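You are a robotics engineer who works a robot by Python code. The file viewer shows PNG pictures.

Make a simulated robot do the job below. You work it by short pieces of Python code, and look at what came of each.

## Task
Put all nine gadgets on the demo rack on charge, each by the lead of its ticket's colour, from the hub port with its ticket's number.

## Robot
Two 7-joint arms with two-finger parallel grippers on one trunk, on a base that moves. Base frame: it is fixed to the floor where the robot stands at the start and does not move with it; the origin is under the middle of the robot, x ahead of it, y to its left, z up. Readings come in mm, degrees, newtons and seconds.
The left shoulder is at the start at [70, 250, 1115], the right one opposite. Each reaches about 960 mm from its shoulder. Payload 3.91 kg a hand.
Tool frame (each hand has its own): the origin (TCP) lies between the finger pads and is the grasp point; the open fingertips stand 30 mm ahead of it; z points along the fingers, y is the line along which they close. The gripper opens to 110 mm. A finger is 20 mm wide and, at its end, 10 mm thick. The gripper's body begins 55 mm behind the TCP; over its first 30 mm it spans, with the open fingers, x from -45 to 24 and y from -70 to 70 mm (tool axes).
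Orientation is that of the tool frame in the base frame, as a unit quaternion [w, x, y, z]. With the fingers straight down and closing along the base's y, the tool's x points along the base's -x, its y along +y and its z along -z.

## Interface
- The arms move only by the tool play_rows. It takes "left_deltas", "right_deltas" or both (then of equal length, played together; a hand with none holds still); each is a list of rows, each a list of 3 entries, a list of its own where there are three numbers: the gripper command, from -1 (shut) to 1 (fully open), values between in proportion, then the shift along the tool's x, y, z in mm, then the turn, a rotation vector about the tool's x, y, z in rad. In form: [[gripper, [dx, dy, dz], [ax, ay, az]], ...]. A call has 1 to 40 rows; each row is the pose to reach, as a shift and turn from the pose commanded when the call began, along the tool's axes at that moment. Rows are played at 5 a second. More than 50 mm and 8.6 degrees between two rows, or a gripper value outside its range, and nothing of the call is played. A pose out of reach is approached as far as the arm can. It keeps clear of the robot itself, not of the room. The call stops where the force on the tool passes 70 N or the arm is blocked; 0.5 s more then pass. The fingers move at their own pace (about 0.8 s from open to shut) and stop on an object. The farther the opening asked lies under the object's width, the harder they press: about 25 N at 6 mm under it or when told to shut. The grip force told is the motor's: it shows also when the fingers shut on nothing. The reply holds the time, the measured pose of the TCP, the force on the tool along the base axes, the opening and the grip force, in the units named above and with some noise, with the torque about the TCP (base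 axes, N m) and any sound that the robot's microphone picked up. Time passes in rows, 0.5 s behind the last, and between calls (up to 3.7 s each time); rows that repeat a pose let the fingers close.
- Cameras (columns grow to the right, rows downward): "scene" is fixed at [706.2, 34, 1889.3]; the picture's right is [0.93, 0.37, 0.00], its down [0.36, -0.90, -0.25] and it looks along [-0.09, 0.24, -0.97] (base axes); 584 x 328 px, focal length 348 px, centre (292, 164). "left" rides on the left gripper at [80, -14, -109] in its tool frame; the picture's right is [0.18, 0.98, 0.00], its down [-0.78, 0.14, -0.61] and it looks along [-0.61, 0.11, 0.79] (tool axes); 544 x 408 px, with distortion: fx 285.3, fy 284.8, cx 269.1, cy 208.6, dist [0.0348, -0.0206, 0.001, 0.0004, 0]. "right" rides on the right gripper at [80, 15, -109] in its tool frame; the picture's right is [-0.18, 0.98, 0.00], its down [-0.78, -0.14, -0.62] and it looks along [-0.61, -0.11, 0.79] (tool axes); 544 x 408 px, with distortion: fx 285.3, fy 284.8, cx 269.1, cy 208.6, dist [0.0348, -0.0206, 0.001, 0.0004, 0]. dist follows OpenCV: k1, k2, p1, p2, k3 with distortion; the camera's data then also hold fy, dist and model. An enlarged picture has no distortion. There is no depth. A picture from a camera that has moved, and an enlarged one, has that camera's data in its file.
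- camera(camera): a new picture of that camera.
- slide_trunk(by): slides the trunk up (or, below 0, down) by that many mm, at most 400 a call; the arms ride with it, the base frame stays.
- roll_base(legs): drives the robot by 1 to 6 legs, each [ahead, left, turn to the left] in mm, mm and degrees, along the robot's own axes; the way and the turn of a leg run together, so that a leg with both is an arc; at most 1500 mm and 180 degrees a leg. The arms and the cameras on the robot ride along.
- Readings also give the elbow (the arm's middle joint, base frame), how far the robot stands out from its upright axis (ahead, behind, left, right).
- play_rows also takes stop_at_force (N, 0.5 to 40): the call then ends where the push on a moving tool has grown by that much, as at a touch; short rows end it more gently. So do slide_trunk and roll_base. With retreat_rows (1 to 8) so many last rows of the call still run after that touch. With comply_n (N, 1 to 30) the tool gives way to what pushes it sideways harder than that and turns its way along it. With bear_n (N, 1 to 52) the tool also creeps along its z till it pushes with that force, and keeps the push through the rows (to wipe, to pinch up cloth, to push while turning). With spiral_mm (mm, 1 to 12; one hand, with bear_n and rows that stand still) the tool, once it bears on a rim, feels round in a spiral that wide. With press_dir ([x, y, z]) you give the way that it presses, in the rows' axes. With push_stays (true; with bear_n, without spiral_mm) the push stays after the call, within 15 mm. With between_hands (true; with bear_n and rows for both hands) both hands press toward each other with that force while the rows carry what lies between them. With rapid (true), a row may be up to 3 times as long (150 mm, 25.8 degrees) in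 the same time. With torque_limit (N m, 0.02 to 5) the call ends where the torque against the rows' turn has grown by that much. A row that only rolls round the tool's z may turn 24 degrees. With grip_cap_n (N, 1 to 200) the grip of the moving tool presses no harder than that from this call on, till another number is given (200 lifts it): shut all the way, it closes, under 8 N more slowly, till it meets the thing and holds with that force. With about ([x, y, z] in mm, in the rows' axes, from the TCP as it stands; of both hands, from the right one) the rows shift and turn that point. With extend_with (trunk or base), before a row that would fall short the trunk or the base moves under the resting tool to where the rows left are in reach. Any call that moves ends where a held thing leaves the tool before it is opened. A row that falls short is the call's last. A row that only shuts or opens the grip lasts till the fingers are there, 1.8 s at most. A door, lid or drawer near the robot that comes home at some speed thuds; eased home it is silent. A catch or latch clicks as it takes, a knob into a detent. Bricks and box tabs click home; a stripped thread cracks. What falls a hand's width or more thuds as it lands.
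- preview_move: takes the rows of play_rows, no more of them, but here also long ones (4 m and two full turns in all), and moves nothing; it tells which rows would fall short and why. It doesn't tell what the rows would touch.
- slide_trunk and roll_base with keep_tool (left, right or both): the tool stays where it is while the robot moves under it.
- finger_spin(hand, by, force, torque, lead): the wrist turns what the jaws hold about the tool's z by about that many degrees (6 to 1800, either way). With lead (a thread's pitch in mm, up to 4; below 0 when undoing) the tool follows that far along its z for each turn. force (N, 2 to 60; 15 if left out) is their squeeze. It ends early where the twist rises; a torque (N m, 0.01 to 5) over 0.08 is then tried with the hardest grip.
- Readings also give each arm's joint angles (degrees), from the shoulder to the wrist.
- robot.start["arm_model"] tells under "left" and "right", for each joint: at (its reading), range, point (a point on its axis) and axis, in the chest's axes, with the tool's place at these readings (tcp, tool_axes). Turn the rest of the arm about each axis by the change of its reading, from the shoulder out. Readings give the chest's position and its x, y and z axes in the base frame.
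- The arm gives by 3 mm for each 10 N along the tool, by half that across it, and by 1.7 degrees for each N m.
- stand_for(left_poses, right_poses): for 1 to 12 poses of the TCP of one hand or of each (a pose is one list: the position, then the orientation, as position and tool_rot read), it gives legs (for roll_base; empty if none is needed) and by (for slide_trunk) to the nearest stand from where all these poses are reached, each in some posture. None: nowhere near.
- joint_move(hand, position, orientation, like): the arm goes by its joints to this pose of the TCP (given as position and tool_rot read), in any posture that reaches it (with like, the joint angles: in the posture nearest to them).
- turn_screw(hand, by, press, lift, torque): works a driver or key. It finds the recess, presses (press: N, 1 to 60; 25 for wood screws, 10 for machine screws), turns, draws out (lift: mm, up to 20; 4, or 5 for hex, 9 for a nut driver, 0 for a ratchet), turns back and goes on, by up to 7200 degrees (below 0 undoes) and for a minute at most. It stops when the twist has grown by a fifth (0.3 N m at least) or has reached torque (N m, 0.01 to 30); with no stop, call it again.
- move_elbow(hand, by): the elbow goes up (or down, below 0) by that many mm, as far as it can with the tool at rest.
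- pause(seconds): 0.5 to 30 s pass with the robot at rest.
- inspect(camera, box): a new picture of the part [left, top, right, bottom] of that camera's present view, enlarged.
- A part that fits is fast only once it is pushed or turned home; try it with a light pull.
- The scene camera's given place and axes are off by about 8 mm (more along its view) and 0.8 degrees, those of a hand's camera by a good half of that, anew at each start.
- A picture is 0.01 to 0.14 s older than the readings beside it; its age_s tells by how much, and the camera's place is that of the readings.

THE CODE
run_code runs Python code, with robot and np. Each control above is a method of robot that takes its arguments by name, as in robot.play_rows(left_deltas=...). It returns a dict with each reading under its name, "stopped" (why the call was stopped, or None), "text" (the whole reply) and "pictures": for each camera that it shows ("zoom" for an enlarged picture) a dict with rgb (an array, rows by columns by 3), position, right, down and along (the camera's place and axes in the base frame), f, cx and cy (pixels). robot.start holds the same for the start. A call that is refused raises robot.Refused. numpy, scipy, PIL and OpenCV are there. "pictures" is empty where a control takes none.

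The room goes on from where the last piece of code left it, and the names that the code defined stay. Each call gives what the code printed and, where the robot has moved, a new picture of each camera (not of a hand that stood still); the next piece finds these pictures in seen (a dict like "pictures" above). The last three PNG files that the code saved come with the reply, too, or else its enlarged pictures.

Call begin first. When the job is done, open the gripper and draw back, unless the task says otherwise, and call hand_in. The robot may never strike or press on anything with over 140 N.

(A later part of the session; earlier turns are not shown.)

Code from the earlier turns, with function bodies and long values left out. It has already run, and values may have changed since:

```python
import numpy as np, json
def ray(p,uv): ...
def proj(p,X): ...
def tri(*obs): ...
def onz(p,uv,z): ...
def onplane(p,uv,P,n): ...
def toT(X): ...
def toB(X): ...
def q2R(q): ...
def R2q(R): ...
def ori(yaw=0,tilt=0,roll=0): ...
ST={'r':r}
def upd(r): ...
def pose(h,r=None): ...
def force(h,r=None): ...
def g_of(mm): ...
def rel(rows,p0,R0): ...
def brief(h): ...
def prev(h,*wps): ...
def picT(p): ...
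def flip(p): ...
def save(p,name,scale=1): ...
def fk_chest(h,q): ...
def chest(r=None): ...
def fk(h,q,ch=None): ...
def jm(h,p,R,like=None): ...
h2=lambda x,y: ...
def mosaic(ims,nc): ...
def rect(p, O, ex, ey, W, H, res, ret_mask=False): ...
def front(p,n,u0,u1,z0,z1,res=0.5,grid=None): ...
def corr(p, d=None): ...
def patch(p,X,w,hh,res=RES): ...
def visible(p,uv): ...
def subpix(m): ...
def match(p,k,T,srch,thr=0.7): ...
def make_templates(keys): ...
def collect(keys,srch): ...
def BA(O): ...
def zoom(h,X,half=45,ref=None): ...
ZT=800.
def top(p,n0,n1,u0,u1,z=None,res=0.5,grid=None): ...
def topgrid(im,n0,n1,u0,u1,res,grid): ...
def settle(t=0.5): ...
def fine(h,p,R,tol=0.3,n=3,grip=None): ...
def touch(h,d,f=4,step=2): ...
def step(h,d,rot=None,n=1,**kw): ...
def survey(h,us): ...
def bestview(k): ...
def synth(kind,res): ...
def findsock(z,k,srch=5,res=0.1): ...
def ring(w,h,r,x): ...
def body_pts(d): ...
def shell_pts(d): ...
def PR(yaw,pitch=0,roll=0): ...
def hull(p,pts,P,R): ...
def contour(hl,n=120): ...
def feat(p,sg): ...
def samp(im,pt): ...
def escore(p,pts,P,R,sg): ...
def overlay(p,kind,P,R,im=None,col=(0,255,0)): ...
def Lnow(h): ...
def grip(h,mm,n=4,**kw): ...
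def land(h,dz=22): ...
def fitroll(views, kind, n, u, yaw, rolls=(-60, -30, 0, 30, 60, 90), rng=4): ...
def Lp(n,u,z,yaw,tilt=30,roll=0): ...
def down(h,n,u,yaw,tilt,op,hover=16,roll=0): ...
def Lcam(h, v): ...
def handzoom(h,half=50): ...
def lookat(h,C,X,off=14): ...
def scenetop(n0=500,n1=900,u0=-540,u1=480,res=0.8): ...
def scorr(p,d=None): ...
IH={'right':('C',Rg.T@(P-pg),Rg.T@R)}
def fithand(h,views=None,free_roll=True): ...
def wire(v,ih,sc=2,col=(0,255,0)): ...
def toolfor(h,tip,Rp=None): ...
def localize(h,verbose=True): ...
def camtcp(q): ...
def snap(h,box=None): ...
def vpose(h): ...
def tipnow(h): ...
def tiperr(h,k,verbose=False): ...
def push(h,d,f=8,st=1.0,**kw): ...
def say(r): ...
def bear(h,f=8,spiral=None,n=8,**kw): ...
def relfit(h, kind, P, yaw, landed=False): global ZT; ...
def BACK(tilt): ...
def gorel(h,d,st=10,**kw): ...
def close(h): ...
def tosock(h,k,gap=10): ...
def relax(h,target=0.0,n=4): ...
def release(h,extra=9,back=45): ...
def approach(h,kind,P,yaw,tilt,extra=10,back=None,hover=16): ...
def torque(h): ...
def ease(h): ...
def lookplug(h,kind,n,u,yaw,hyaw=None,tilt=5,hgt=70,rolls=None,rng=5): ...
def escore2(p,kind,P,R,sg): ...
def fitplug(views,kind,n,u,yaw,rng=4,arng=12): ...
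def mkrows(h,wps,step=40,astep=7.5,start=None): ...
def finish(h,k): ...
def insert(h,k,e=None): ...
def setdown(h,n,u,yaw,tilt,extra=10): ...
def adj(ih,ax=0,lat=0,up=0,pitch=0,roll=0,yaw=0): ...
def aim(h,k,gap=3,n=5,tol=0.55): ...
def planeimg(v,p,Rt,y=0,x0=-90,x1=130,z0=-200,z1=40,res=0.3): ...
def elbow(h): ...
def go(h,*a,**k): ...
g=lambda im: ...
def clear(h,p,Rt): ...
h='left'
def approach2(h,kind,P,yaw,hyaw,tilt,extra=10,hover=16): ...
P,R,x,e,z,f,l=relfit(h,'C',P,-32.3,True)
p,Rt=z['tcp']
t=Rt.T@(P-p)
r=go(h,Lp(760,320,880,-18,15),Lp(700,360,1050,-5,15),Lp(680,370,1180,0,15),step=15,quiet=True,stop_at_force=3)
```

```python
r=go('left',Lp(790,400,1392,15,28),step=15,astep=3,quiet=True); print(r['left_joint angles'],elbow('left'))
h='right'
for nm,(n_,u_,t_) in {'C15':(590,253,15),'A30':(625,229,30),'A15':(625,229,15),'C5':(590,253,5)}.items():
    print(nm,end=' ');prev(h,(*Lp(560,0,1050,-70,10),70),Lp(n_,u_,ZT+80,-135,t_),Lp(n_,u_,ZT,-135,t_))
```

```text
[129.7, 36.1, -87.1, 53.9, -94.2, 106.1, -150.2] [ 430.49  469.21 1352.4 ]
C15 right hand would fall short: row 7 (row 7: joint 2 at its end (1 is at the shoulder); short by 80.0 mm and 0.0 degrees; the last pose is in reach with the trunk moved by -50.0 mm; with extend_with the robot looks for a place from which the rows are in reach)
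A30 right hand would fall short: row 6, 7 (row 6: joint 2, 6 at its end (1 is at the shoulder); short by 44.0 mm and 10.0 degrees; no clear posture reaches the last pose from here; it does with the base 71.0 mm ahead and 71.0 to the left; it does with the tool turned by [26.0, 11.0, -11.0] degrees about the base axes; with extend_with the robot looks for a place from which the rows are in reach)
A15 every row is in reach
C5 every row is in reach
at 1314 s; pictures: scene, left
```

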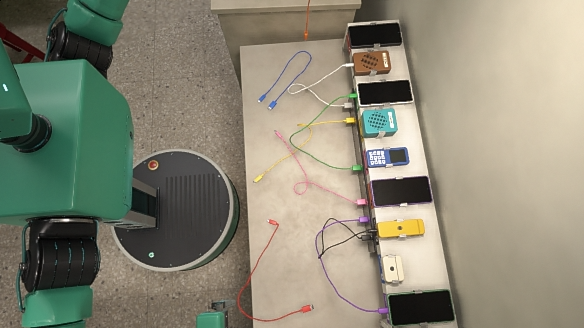

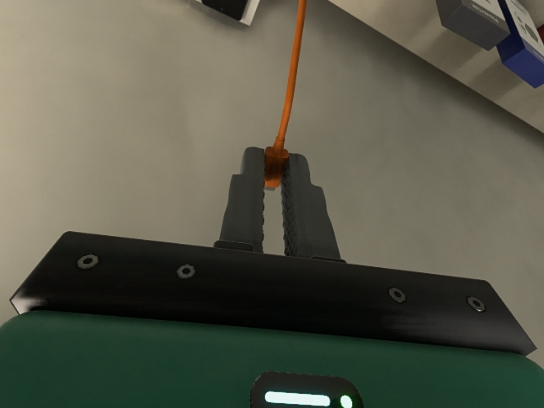

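```python
for t_ in (12,10):
    print(t_,end=' ');prev(h,(*Lp(560,0,1050,-70,10),70),Lp(590,253,ZT+80,-135,t_),Lp(590,253,ZT,-135,t_))
r=go(h,(*Lp(560,-200,1050,-40,10),70),(*Lp(570,50,1000,-100,8),70),(*Lp(590,220,930,-135,5),70),quiet=True); print(elbow(h))
P,R,x,im=lookplug(h,'C',585,248,-135); print(r['right_joint angles'],elbow(h))
save(mosaic([im,snap(h)['rgb']],2),'a.png',1.5)
```

```text
12 every row is in reach
10 every row is in reach
[ 520.46 -111.66 1283.3 ]
   ['stops so far: 1']
fit [ 587.65  251.1  -134.35]
[114.0, -17.5, -115.1, 75.2, -54.4, 71.5, 35.0] [ 527.94  -83.88 1216.9 ]
at 1320 s; pictures: scene, right, a.png
```

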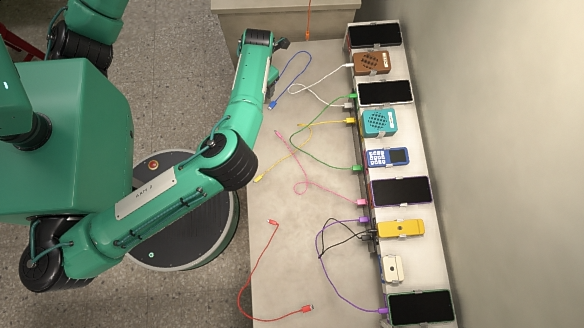

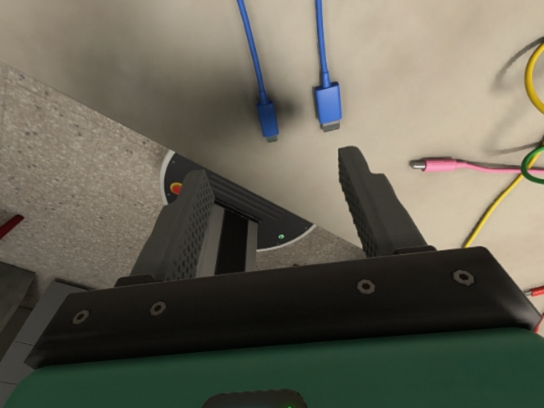

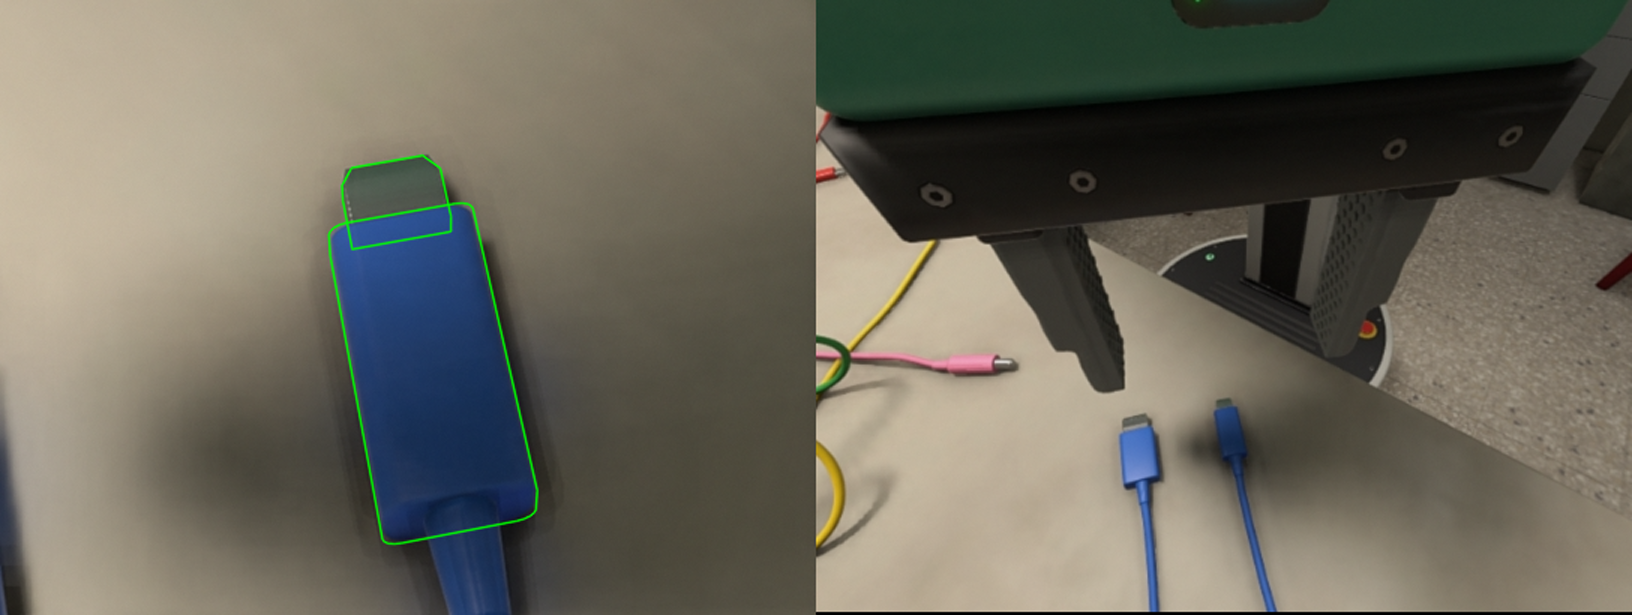

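```python
im=approach(h,'C',P,x[2],11); print(ST['r']['right_joint angles'])
save(im,'a.png',1.5)
```

```text
WARNING elbow right [ 534.1   -75.33 1118.6 ]
   ['stops so far: 1']
hover [23.35 -3.12  0.2 ]
landed True [592.82 258.64 799.85] L(cam) [593.2  257.17 800.15] e [21.45  0.    0.23] want 21.9
[85.1, -23.0, -104.3, 57.1, -81.0, 85.9, 34.0]
at 1326 s; pictures: scene, right, a.png
```

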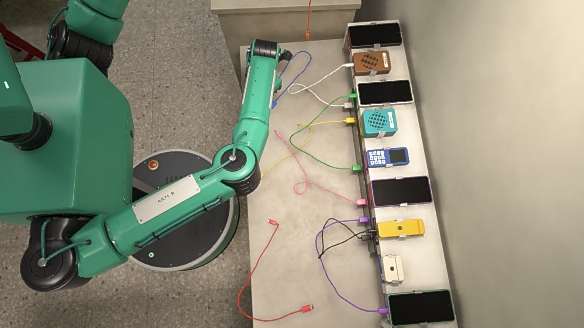

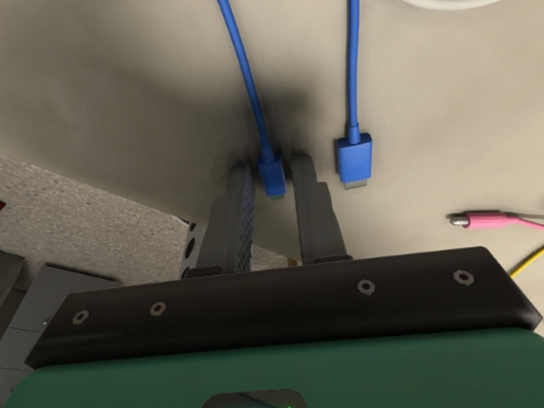

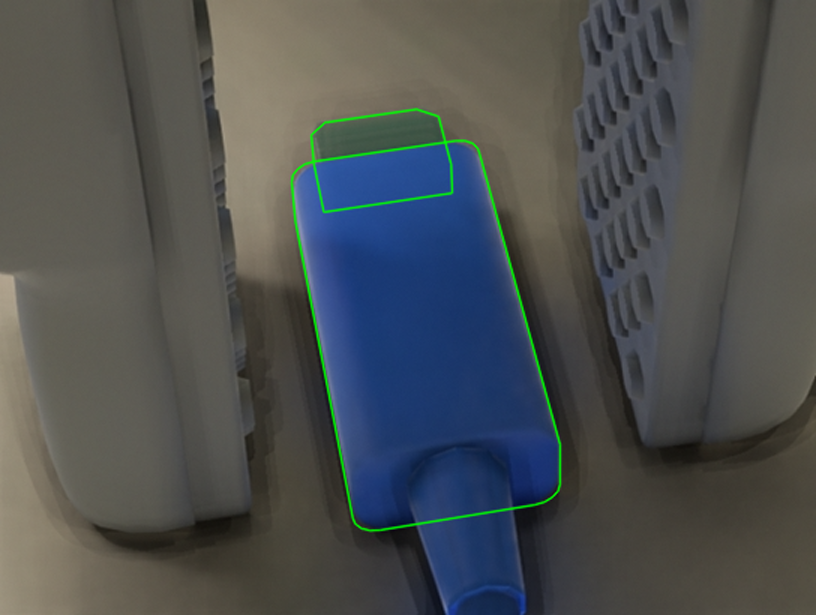

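```python
close(h); r=gorel(h,[0,0,35],st=7)
v=wire(handzoom(h,45),IH[h],2)
W=[Lp(585,260,950,-120,8),Lp(575,260,1130,-80,8)]
prev(h,*W,Lp(590,200,1335,-30,11))
r=go(h,*W,step=15,quiet=True,stop_at_force=2.5);print(r['stopped'])
save(v,'a.png'); save(snap(h),'c.png',1.5); save(scenetop(500,900,100,480,0.6),'b.png',1)
```

```text
closed 11.8 11.0 24.9 [-0.8  -1.16  0.4 ]
right hand would fall short: row 6 (row 6: the arm would meet the robot's body; short by 73.0 mm and 16.0 degrees; the last pose is in reach with the trunk moved by 50.0 mm; with extend_with the robot looks for a place from which the rows are in reach)
None
at 1343 s; pictures: scene, right, a.png, c.png, b.png
```

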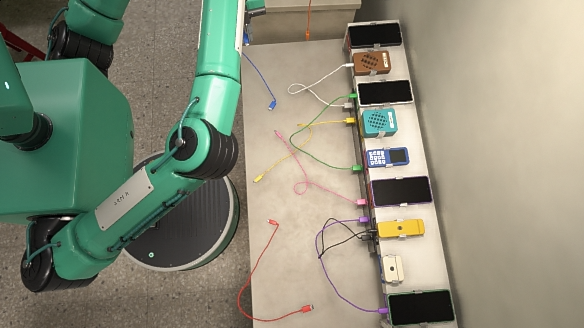

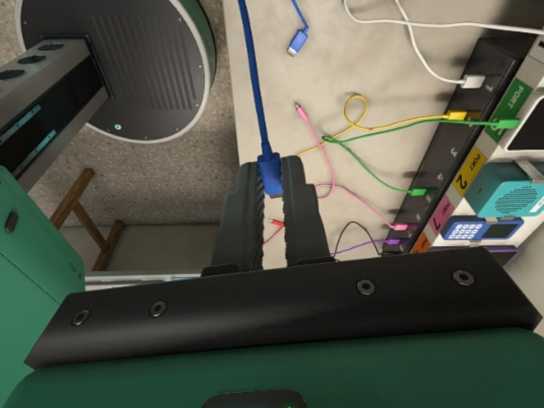

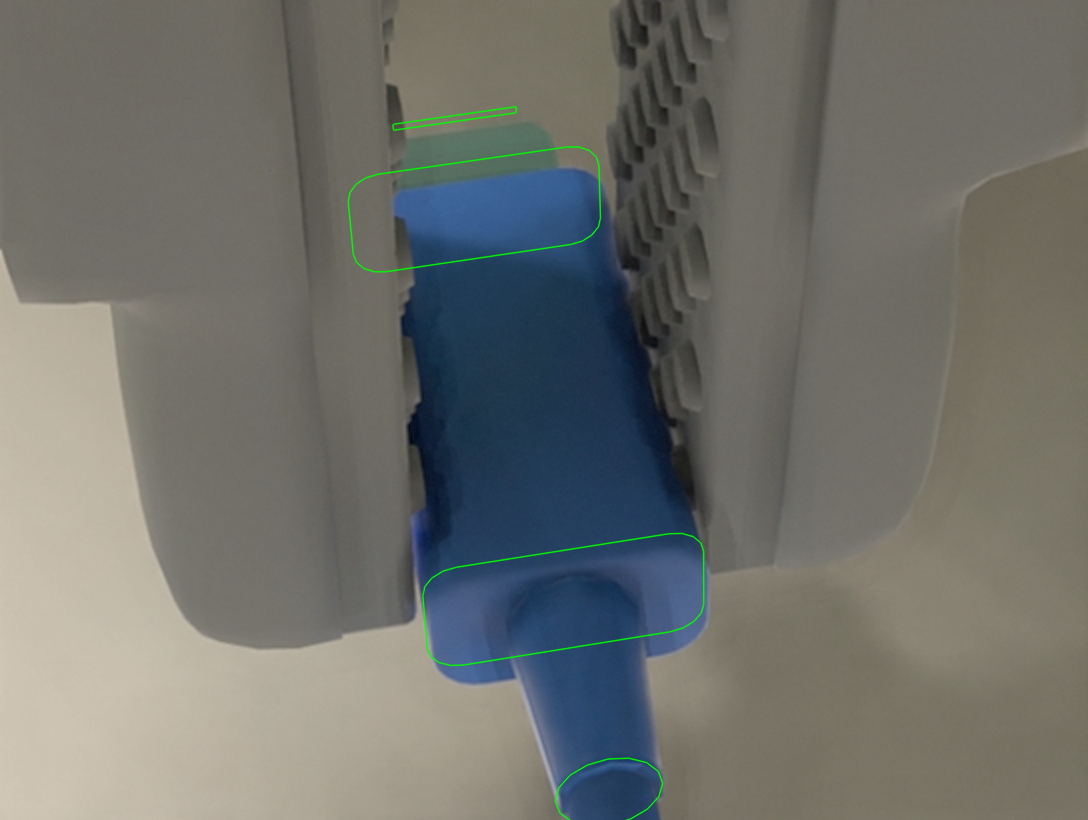

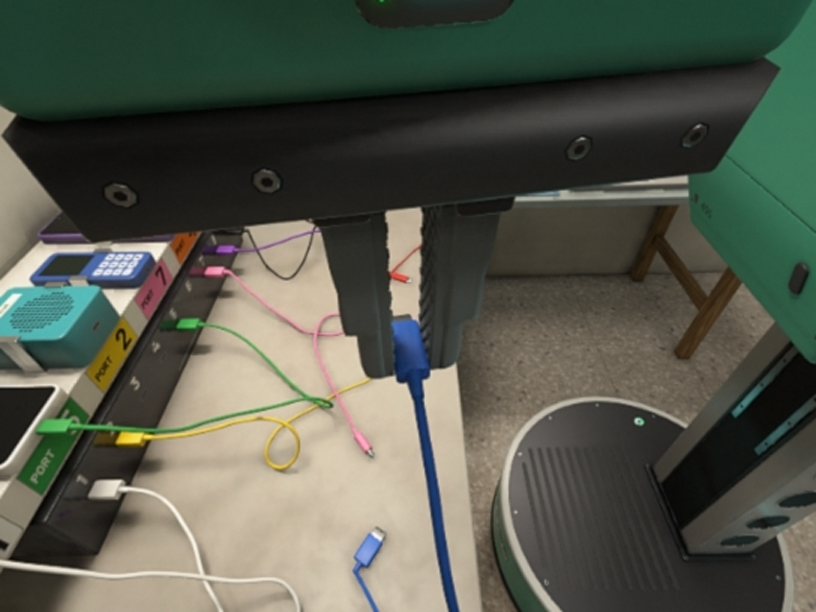

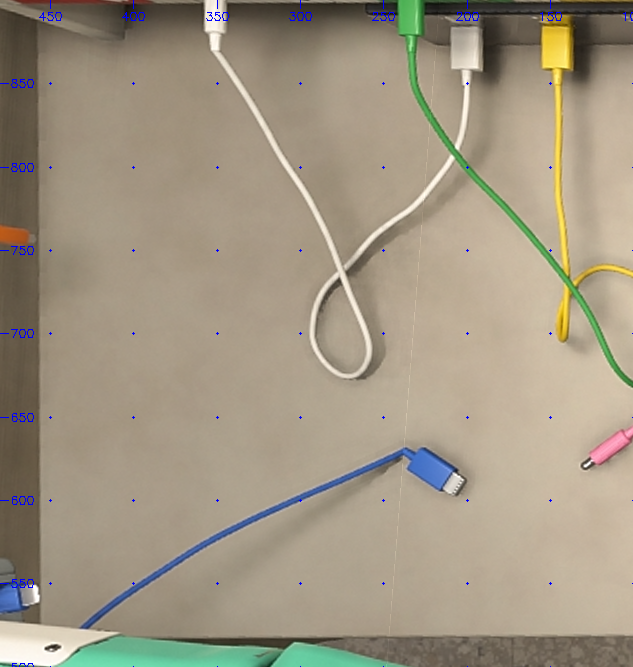

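```python
W=[Lp(590,190,1230,-50,11),Lp(600,130,1320,-30,18),Lp(610,60,1355,-15,20),Lp(640,-110,1355,0,20)]
prev(h,*W)
```

```text
every row is in reach
at 1343 s; pictures: scene
```

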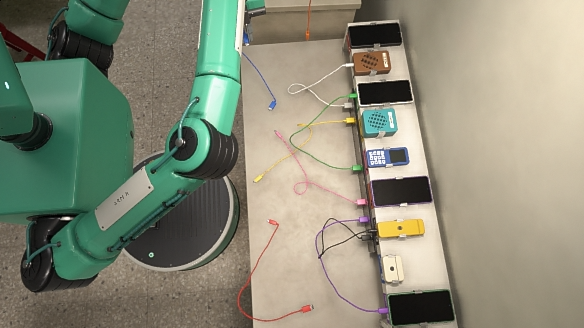

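```python
W[-1]=Lp(630,-80,1355,0,20)
r=go(h,*W,step=12,astep=4,quiet=True); settle(3)
save(scenetop(),'b.png',1); save(snap(h),'a.png',1.2)
```

```text
at 1357 s; pictures: scene, right, b.png, a.png
```

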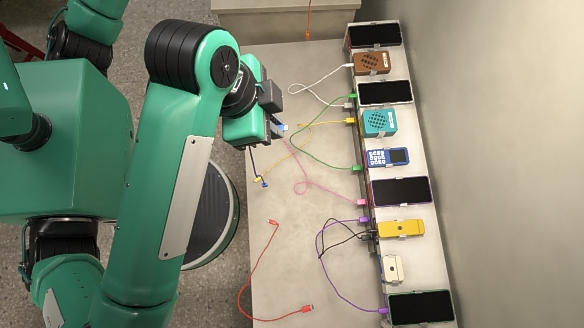

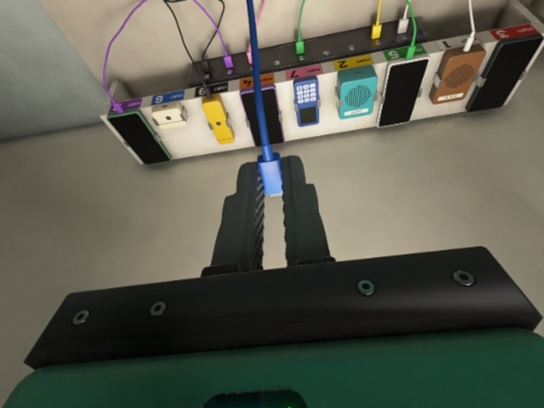

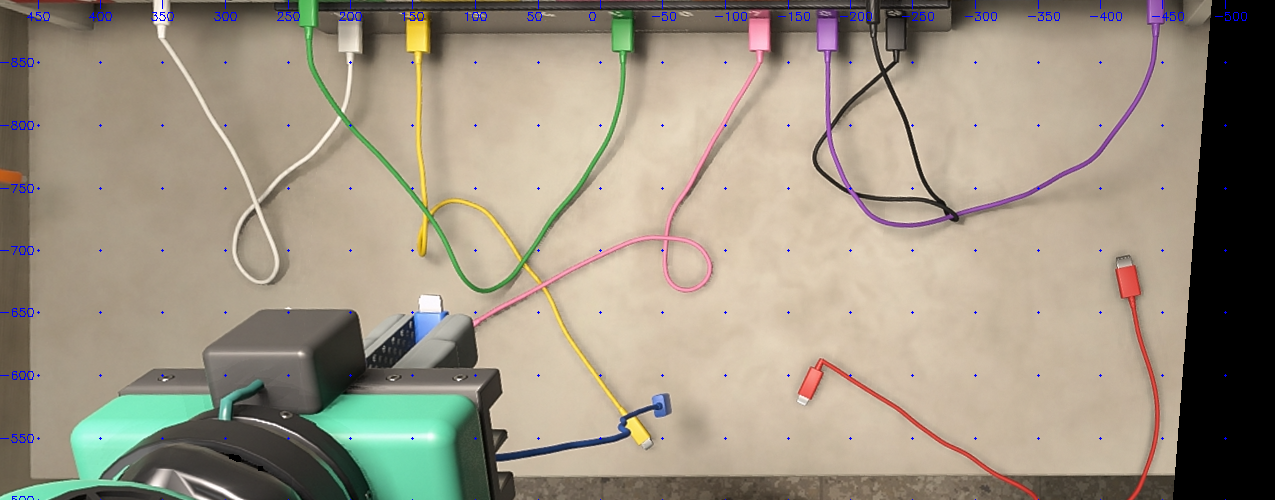

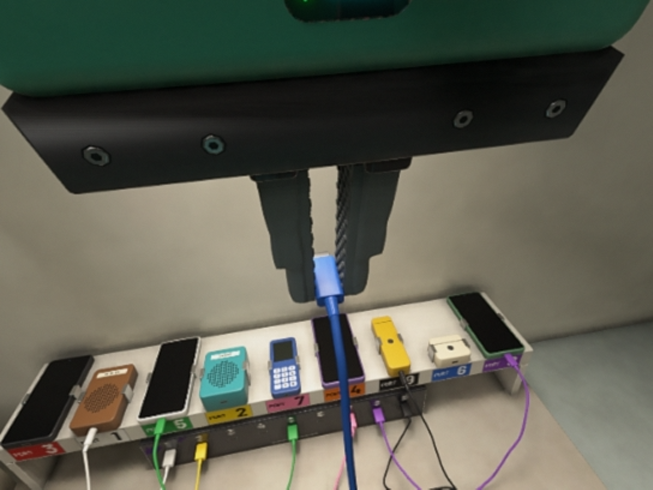

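```python
W=[Lp(660,-100,1355,0,20),Lp(665,-105,1298,0,18),Lp(740,-210,1255,0,15),Lp(790,-300,1100,0,11),Lp(800,-321,1000,0,11)]
prev(h,*W)
r=go(h,W[0],step=5,quiet=True); settle(1.5)
r=go(h,*W[1:],step=12,quiet=True)
v=handzoom(h,45)
ih,ims=fithand(h,[v]); 
save(mosaic([wire(v,IH[h],1),wire(v,ih,1)],2),'a.png',1.5); save(scenetop(),'b.png',1)
```

```text
every row is in reach
in hand d(ax,lat,up),pitch,roll,yaw [-0.31  1.1  -1.18 20.49  0.18  0.49] t [-10.86   1.22  31.51]
at 1371 s; pictures: scene, right, a.png, b.png
```

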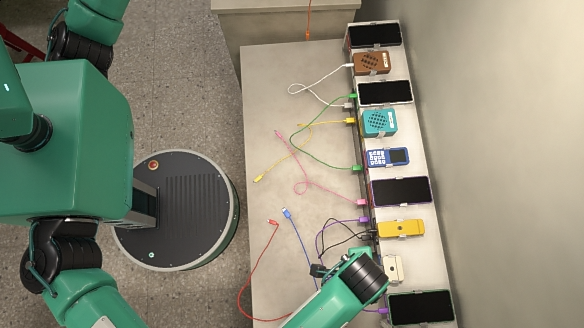

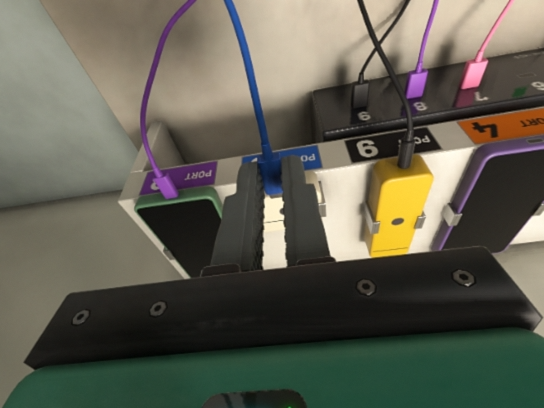

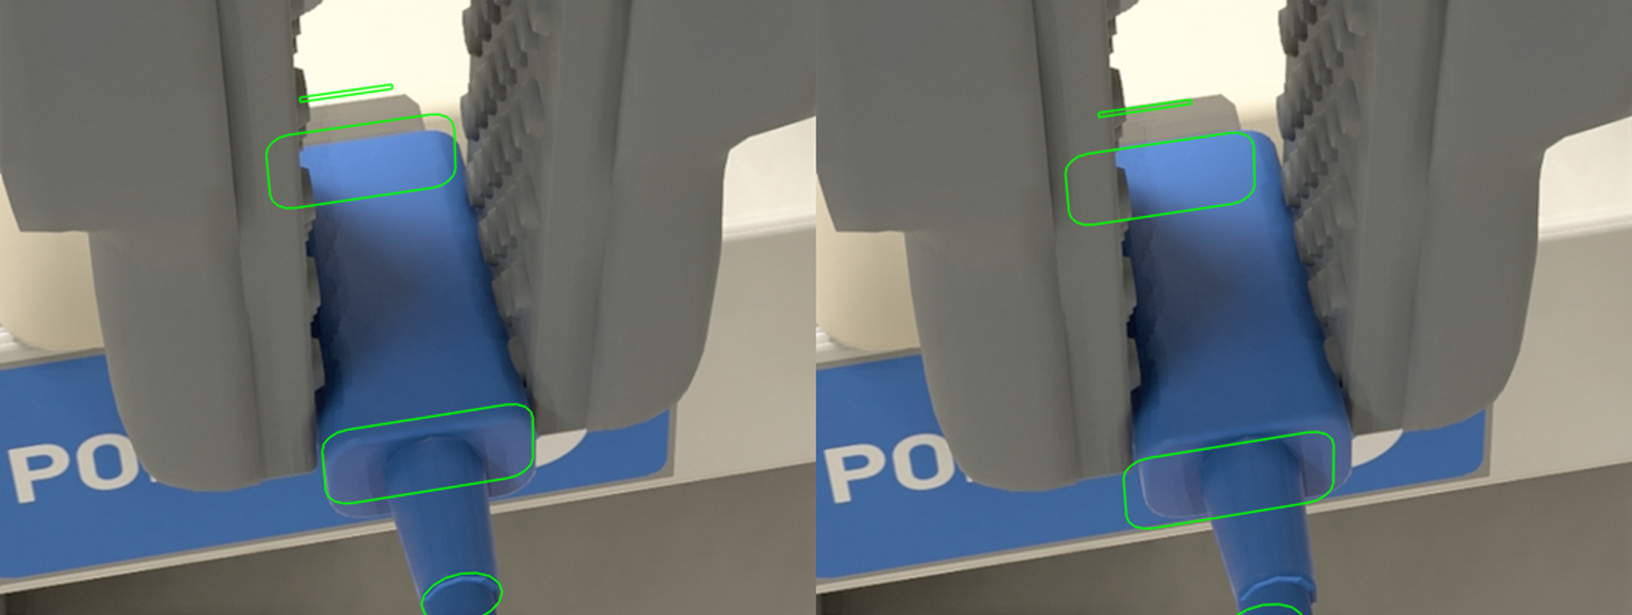

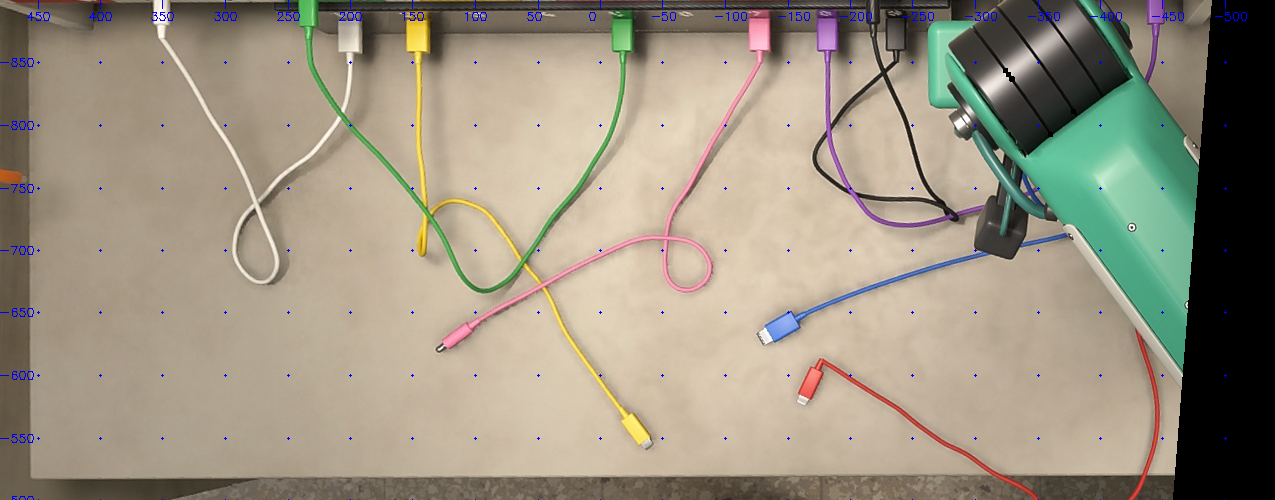

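```python
IH[h]=adj(IH[h],ax=-0.7,up=-0.45,lat=-0.1,yaw=-0.3)
tosock(h,'sblue'); e=aim(h,'sblue')
save(mosaic([wire(handzoom(h,45),IH[h],1),snap(h)['rgb']],2),'a.png',1.5)
```

```text
['stops so far: 1']
   ['stops so far: 1']
 aim err [-9.5  1.3  0.9]
 aim err [-3.27  0.59  1.48]
 aim err [-4.32  1.01  0.54]
 aim err [-2.11 -0.4   0.1 ]
 aim err [-2.95 -0.28  0.15]
at 1376 s; pictures: scene, right, a.png
```

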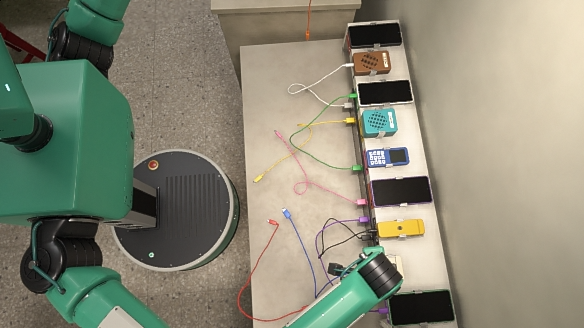

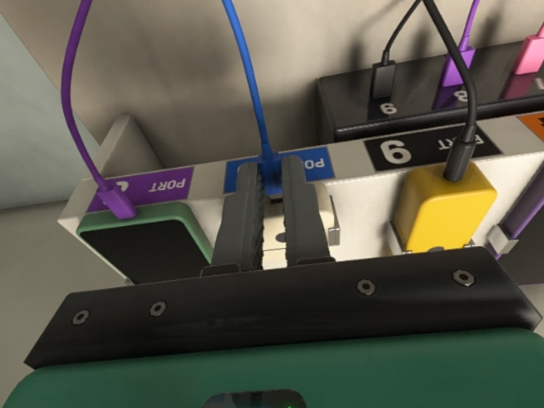

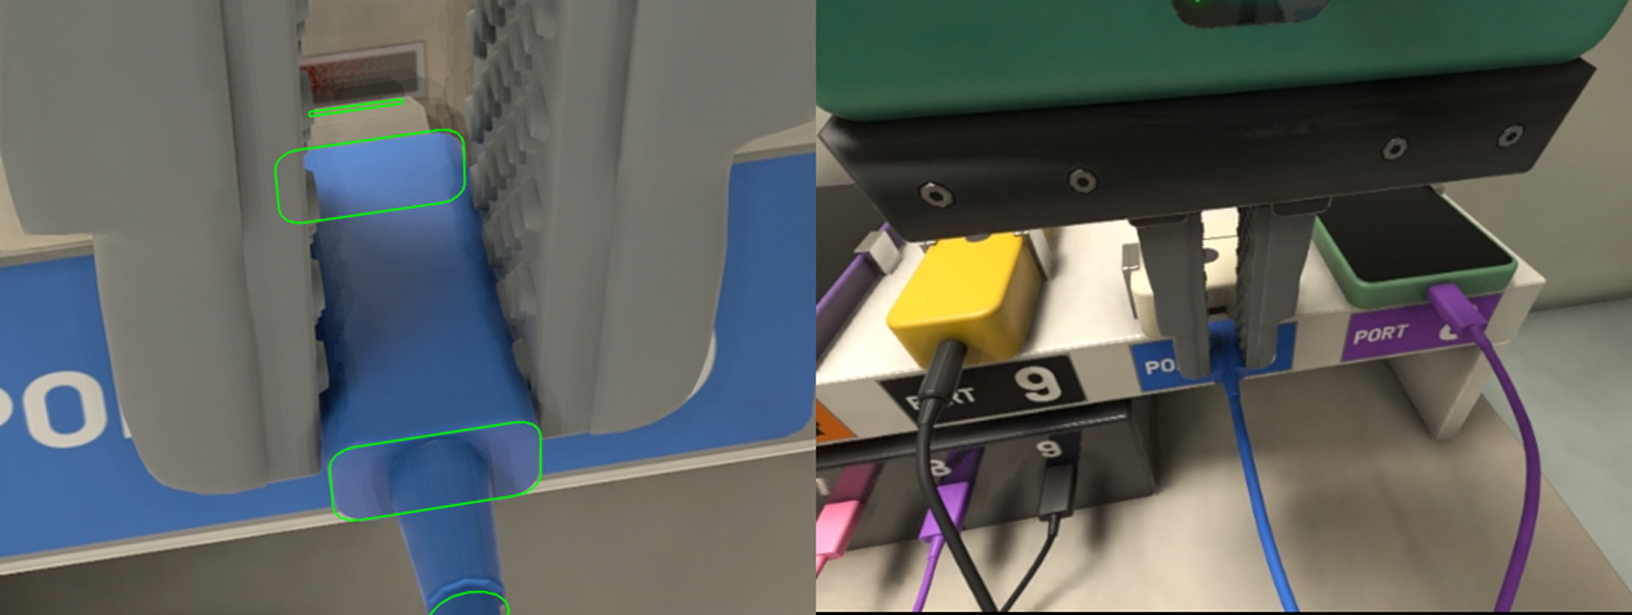

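```python
im=finish(h,'sblue'); save(im,'a.png',1.5)
```

```text
['stops so far: 1', "stopped in row 10 (right hand): the force on the tool changed by as much as was asked; the commanded pose now lies on the row's line, as far along as the tool got"]
  F [-2.1   0.04 -1.  ] open 10.9
 after feed [ 1.92 -0.08 -0.02] [-1.25 -0.49 -1.6 ]
   ['heard: snap', 'stops so far: 1']
  F [-10.55  -0.55  -2.9 ] open 10.9
 after press [ 7.05 -0.22 -0.13] snap True
  eased [-7.38 -0.01 -0.5 ]
   ['stops so far: 1']
DONE sblue
at 1386 s; pictures: scene, right, a.png
```

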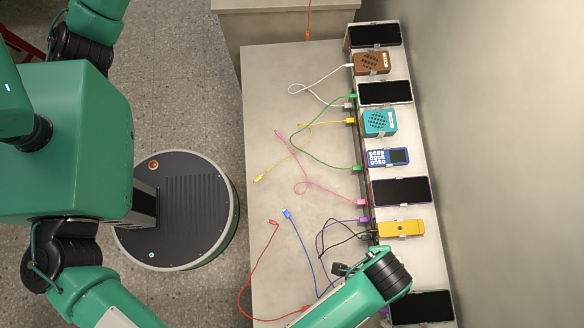

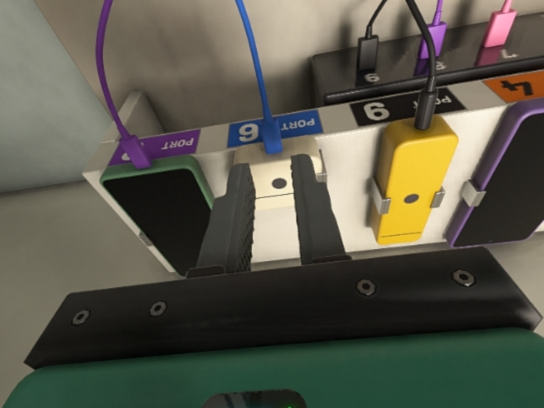

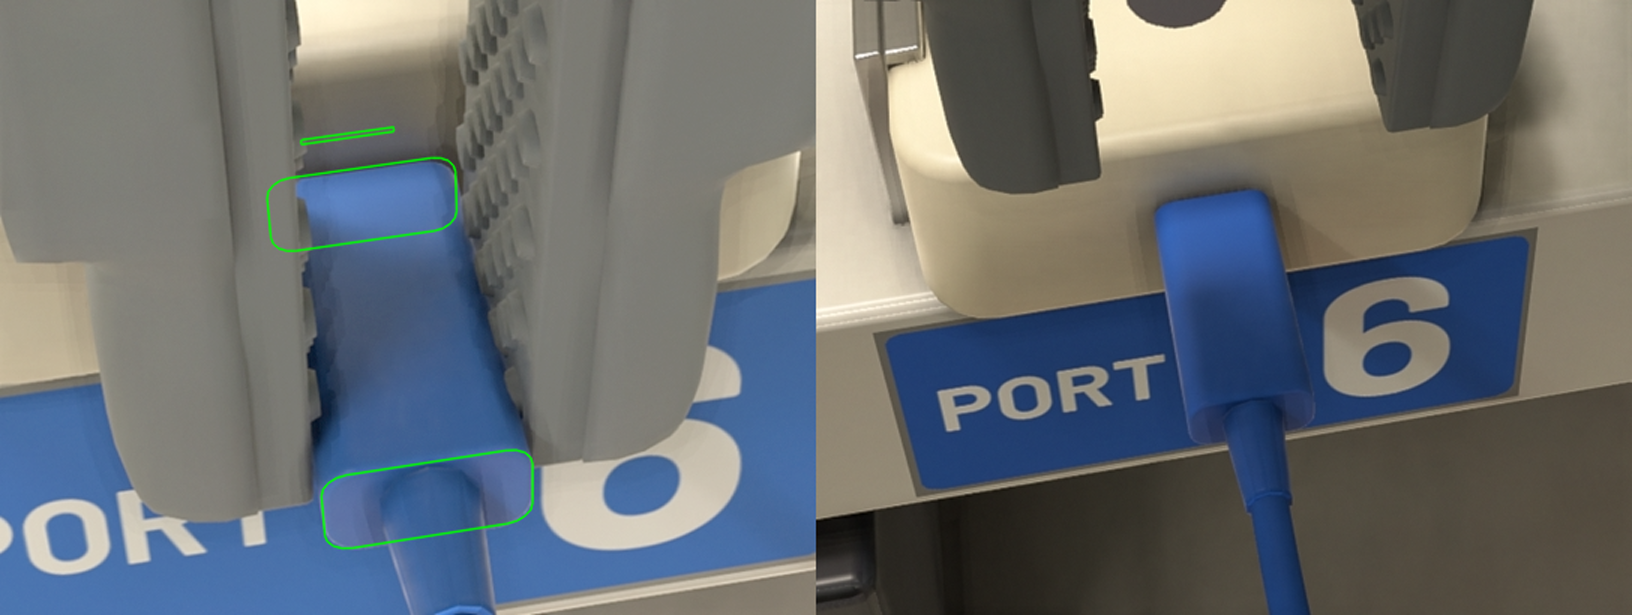

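```python
W=[(*Lp(760,-300,1060,0,10),70),Lp(660,-200,1060,-90,5),Lp(650,-170,1030,-170,5),Lp(645,-160,960,-242,5)]
prev(h,*W,Lp(645,-150,ZT+40,-242,30),Lp(642,-148,ZT,-242,30))
r=go(h,*W,quiet=True)
P,R,x,im=lookplug(h,'A',640,-146,-242); print(ST['r']['right_joint angles'],elbow(h))
save(mosaic([im,snap(h)['rgb']],2),'a.png',1.5)
```

```text
right hand would fall short: row 10, 11, 12, 13, 14 (row 10: joint 7 at its end (1 is at the shoulder); short by 7.0 mm and 106.0 degrees; another posture of the arm reaches the last pose; with extend_with the robot looks for a place from which the rows are in reach)
   ['stops so far: 1']
fit [ 639.33 -143.48 -240.84]
[114.2, 33.9, -127.8, 108.9, -72.6, 59.1, 124.8] [ 489.32 -457.84 1263.6 ]
at 1395 s; pictures: scene, right, a.png
```

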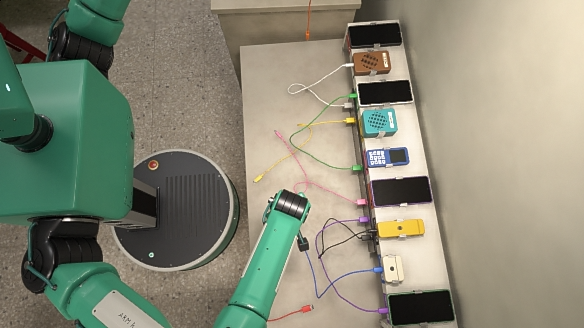

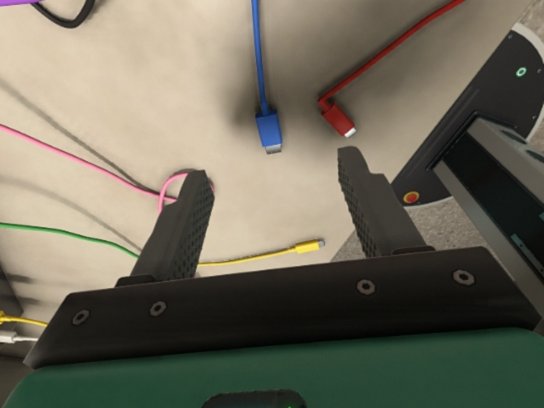

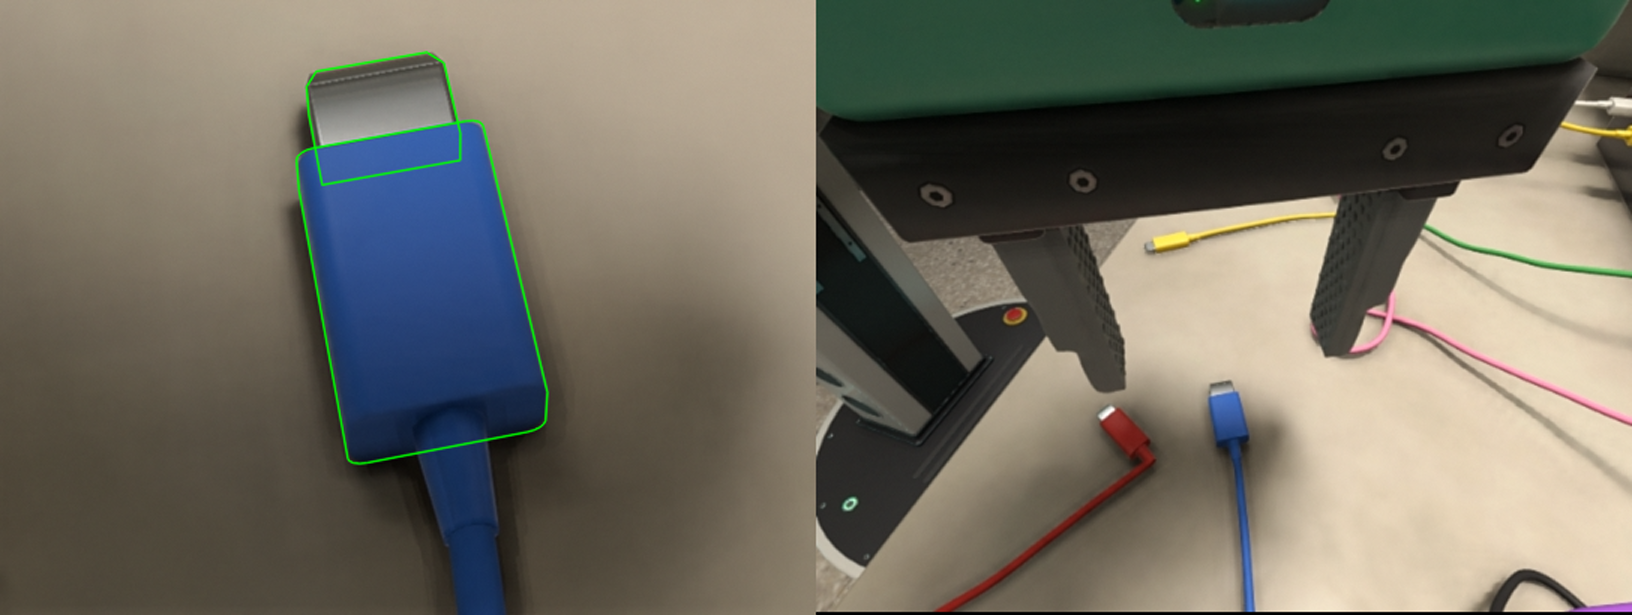

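```python
r=go(h,(*Lp(648,-158,ZT+70,x[2],30),26),step=15,quiet=True)
im=approach(h,'A',P,x[2],30)
close(h); r=gorel(h,[0,0,40],st=8)
save(mosaic([im,wire(handzoom(h,45),IH[h],1)],2),'a.png',1.5)
```

```text
['stops so far: 1']
hover [17.46 -0.45 -0.53]
landed True [ 645.31 -152.03  799.63] L(cam) [ 644.08 -152.95  800.85] e [22.25  0.75  0.05] want 19.6
closed 15.8 14.8 25.3 [ 0.09 -0.27  0.8 ]
at 1406 s; pictures: scene, right, a.png
```

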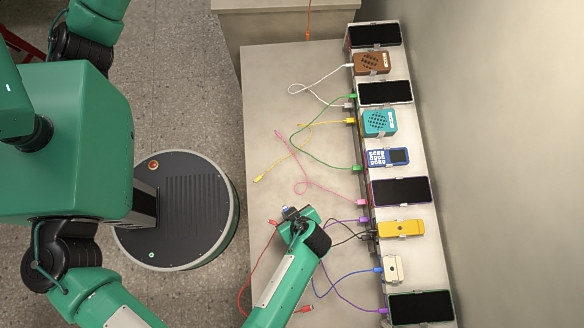

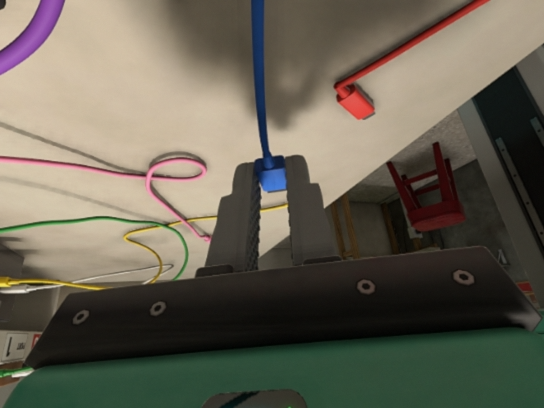

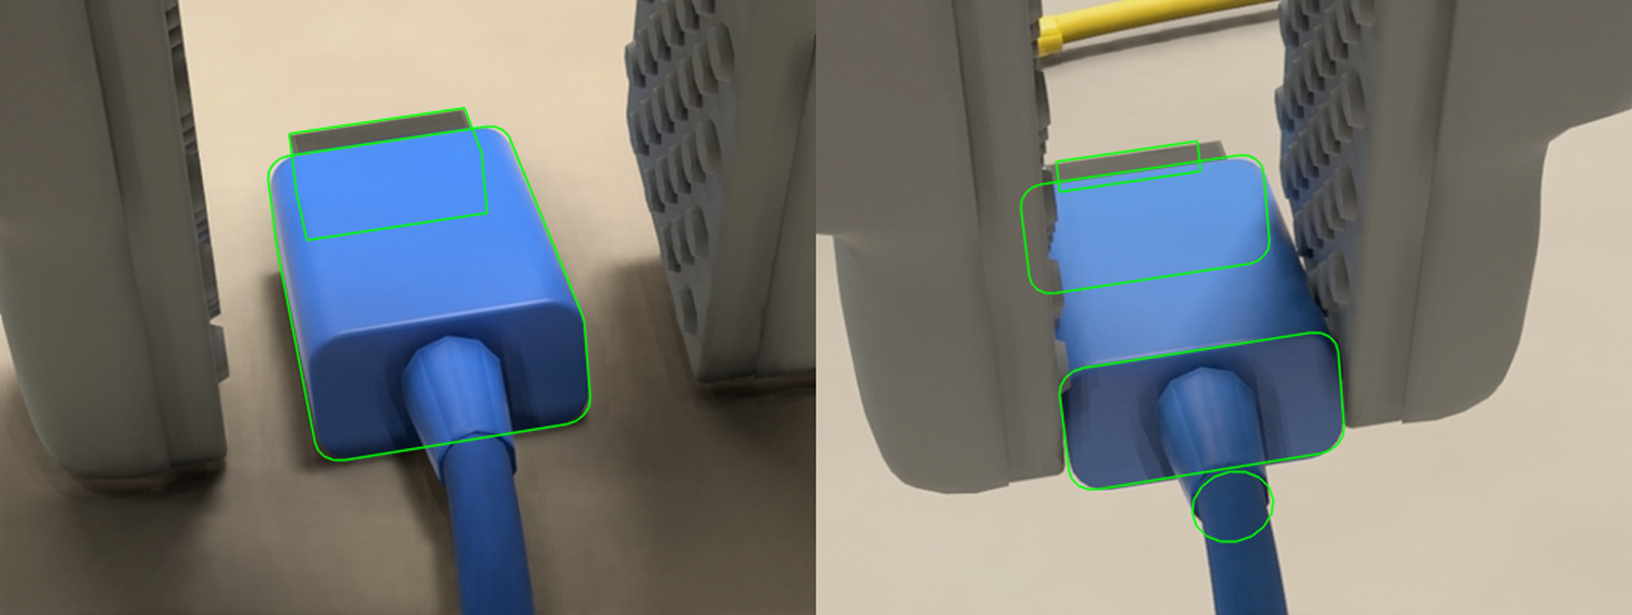

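```python
W=[Lp(635,-140,950,-241,15),Lp(630,-130,1090,-241,3),Lp(630,-130,1090,-160,3),Lp(630,-130,1090,-80,5),Lp(640,-120,1080,0,15)]
r=go(h,*W,step=20,quiet=True)
save(snap(h),'c.png',1.2)
r=go(h,Lp(720,-90,960,0,30),Lp(790,-79,875,0,30),step=15,quiet=True,stop_at_force=2.5);print(r['stopped'])
save(snap(h),'a.png',1.5); save(scenetop(),'b.png',1)
```

```text
None
at 1428 s; pictures: scene, right, c.png, a.png, b.png
```

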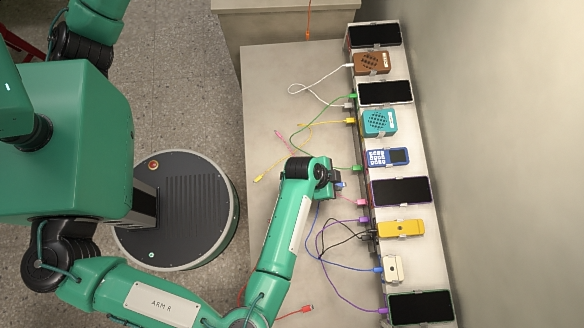

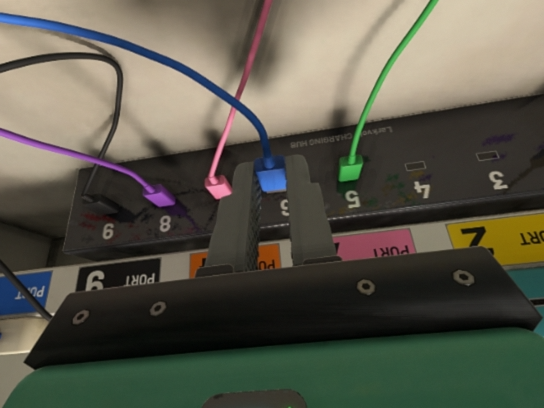

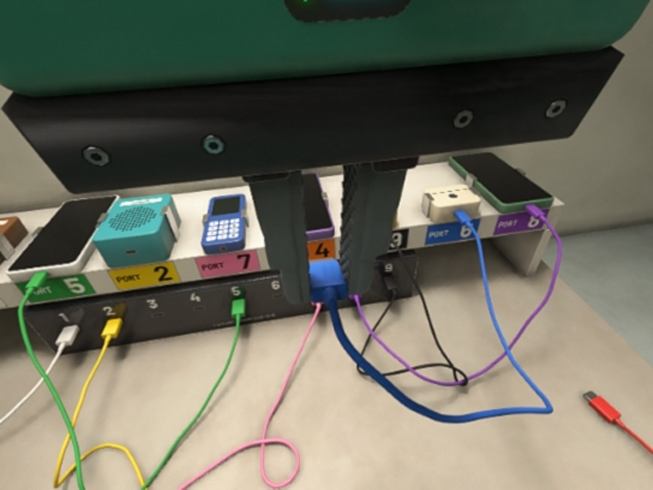

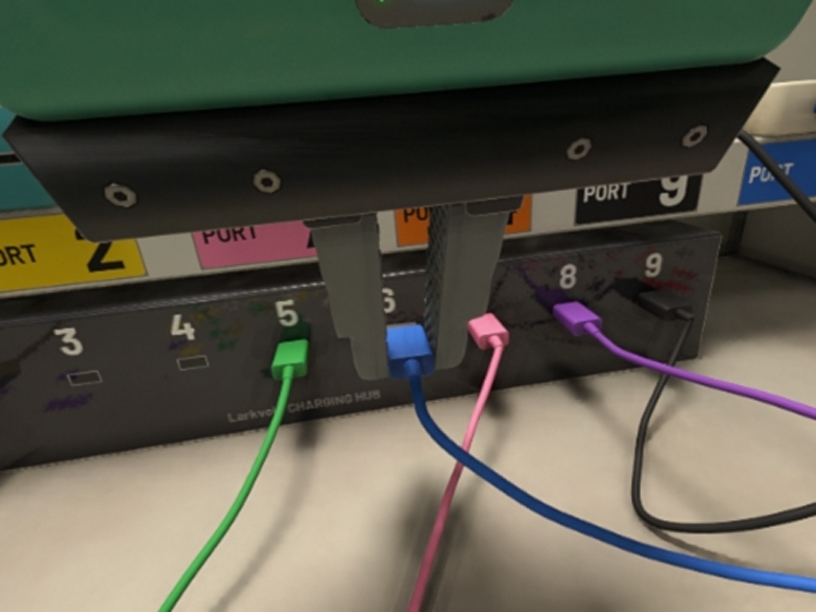

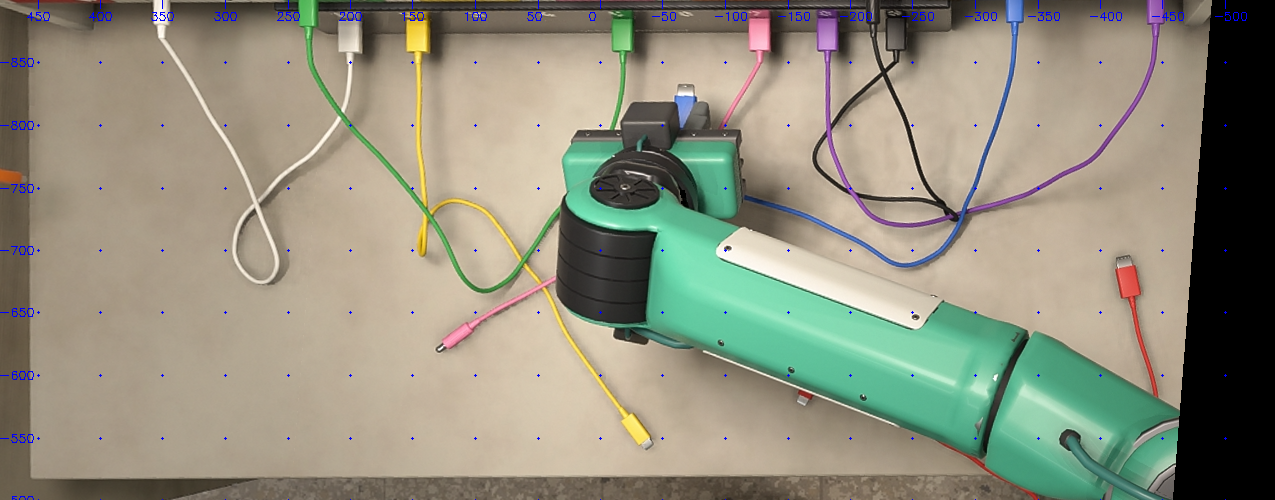

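```python
tosock(h,'hp6'); e=aim(h,'hp6')
v0=wire(handzoom(h,45),IH[h],1)
im=finish(h,'hp6'); save(np.hstack([v0,im]),'a.png',1.0)
```

```text
WARNING elbow right [ 541.36 -404.11 1129.2 ]
   ['stops so far: 1']
WARNING elbow right [ 546.4  -392.21 1129.  ]
   ['stops so far: 1']
 aim err [-8.73 -0.79 -0.73]
 aim err [-2.36  0.53  0.19]
   ['stops so far: 1']
  F [-5.5   1.07 -1.3 ] open 14.9
 after feed [2.75 0.71 0.32] [-6.66 -1.04 -1.7 ]
   ['heard: snap', 'stops so far: 1']
  F [-17.48  -1.    -0.1 ] open 14.9
 after press [9.38 0.63 0.17] snap True
  eased [-8.41 -1.17  2.  ]
   ['stops so far: 1']
DONE hp6
at 1441 s; pictures: scene, right, a.png
```

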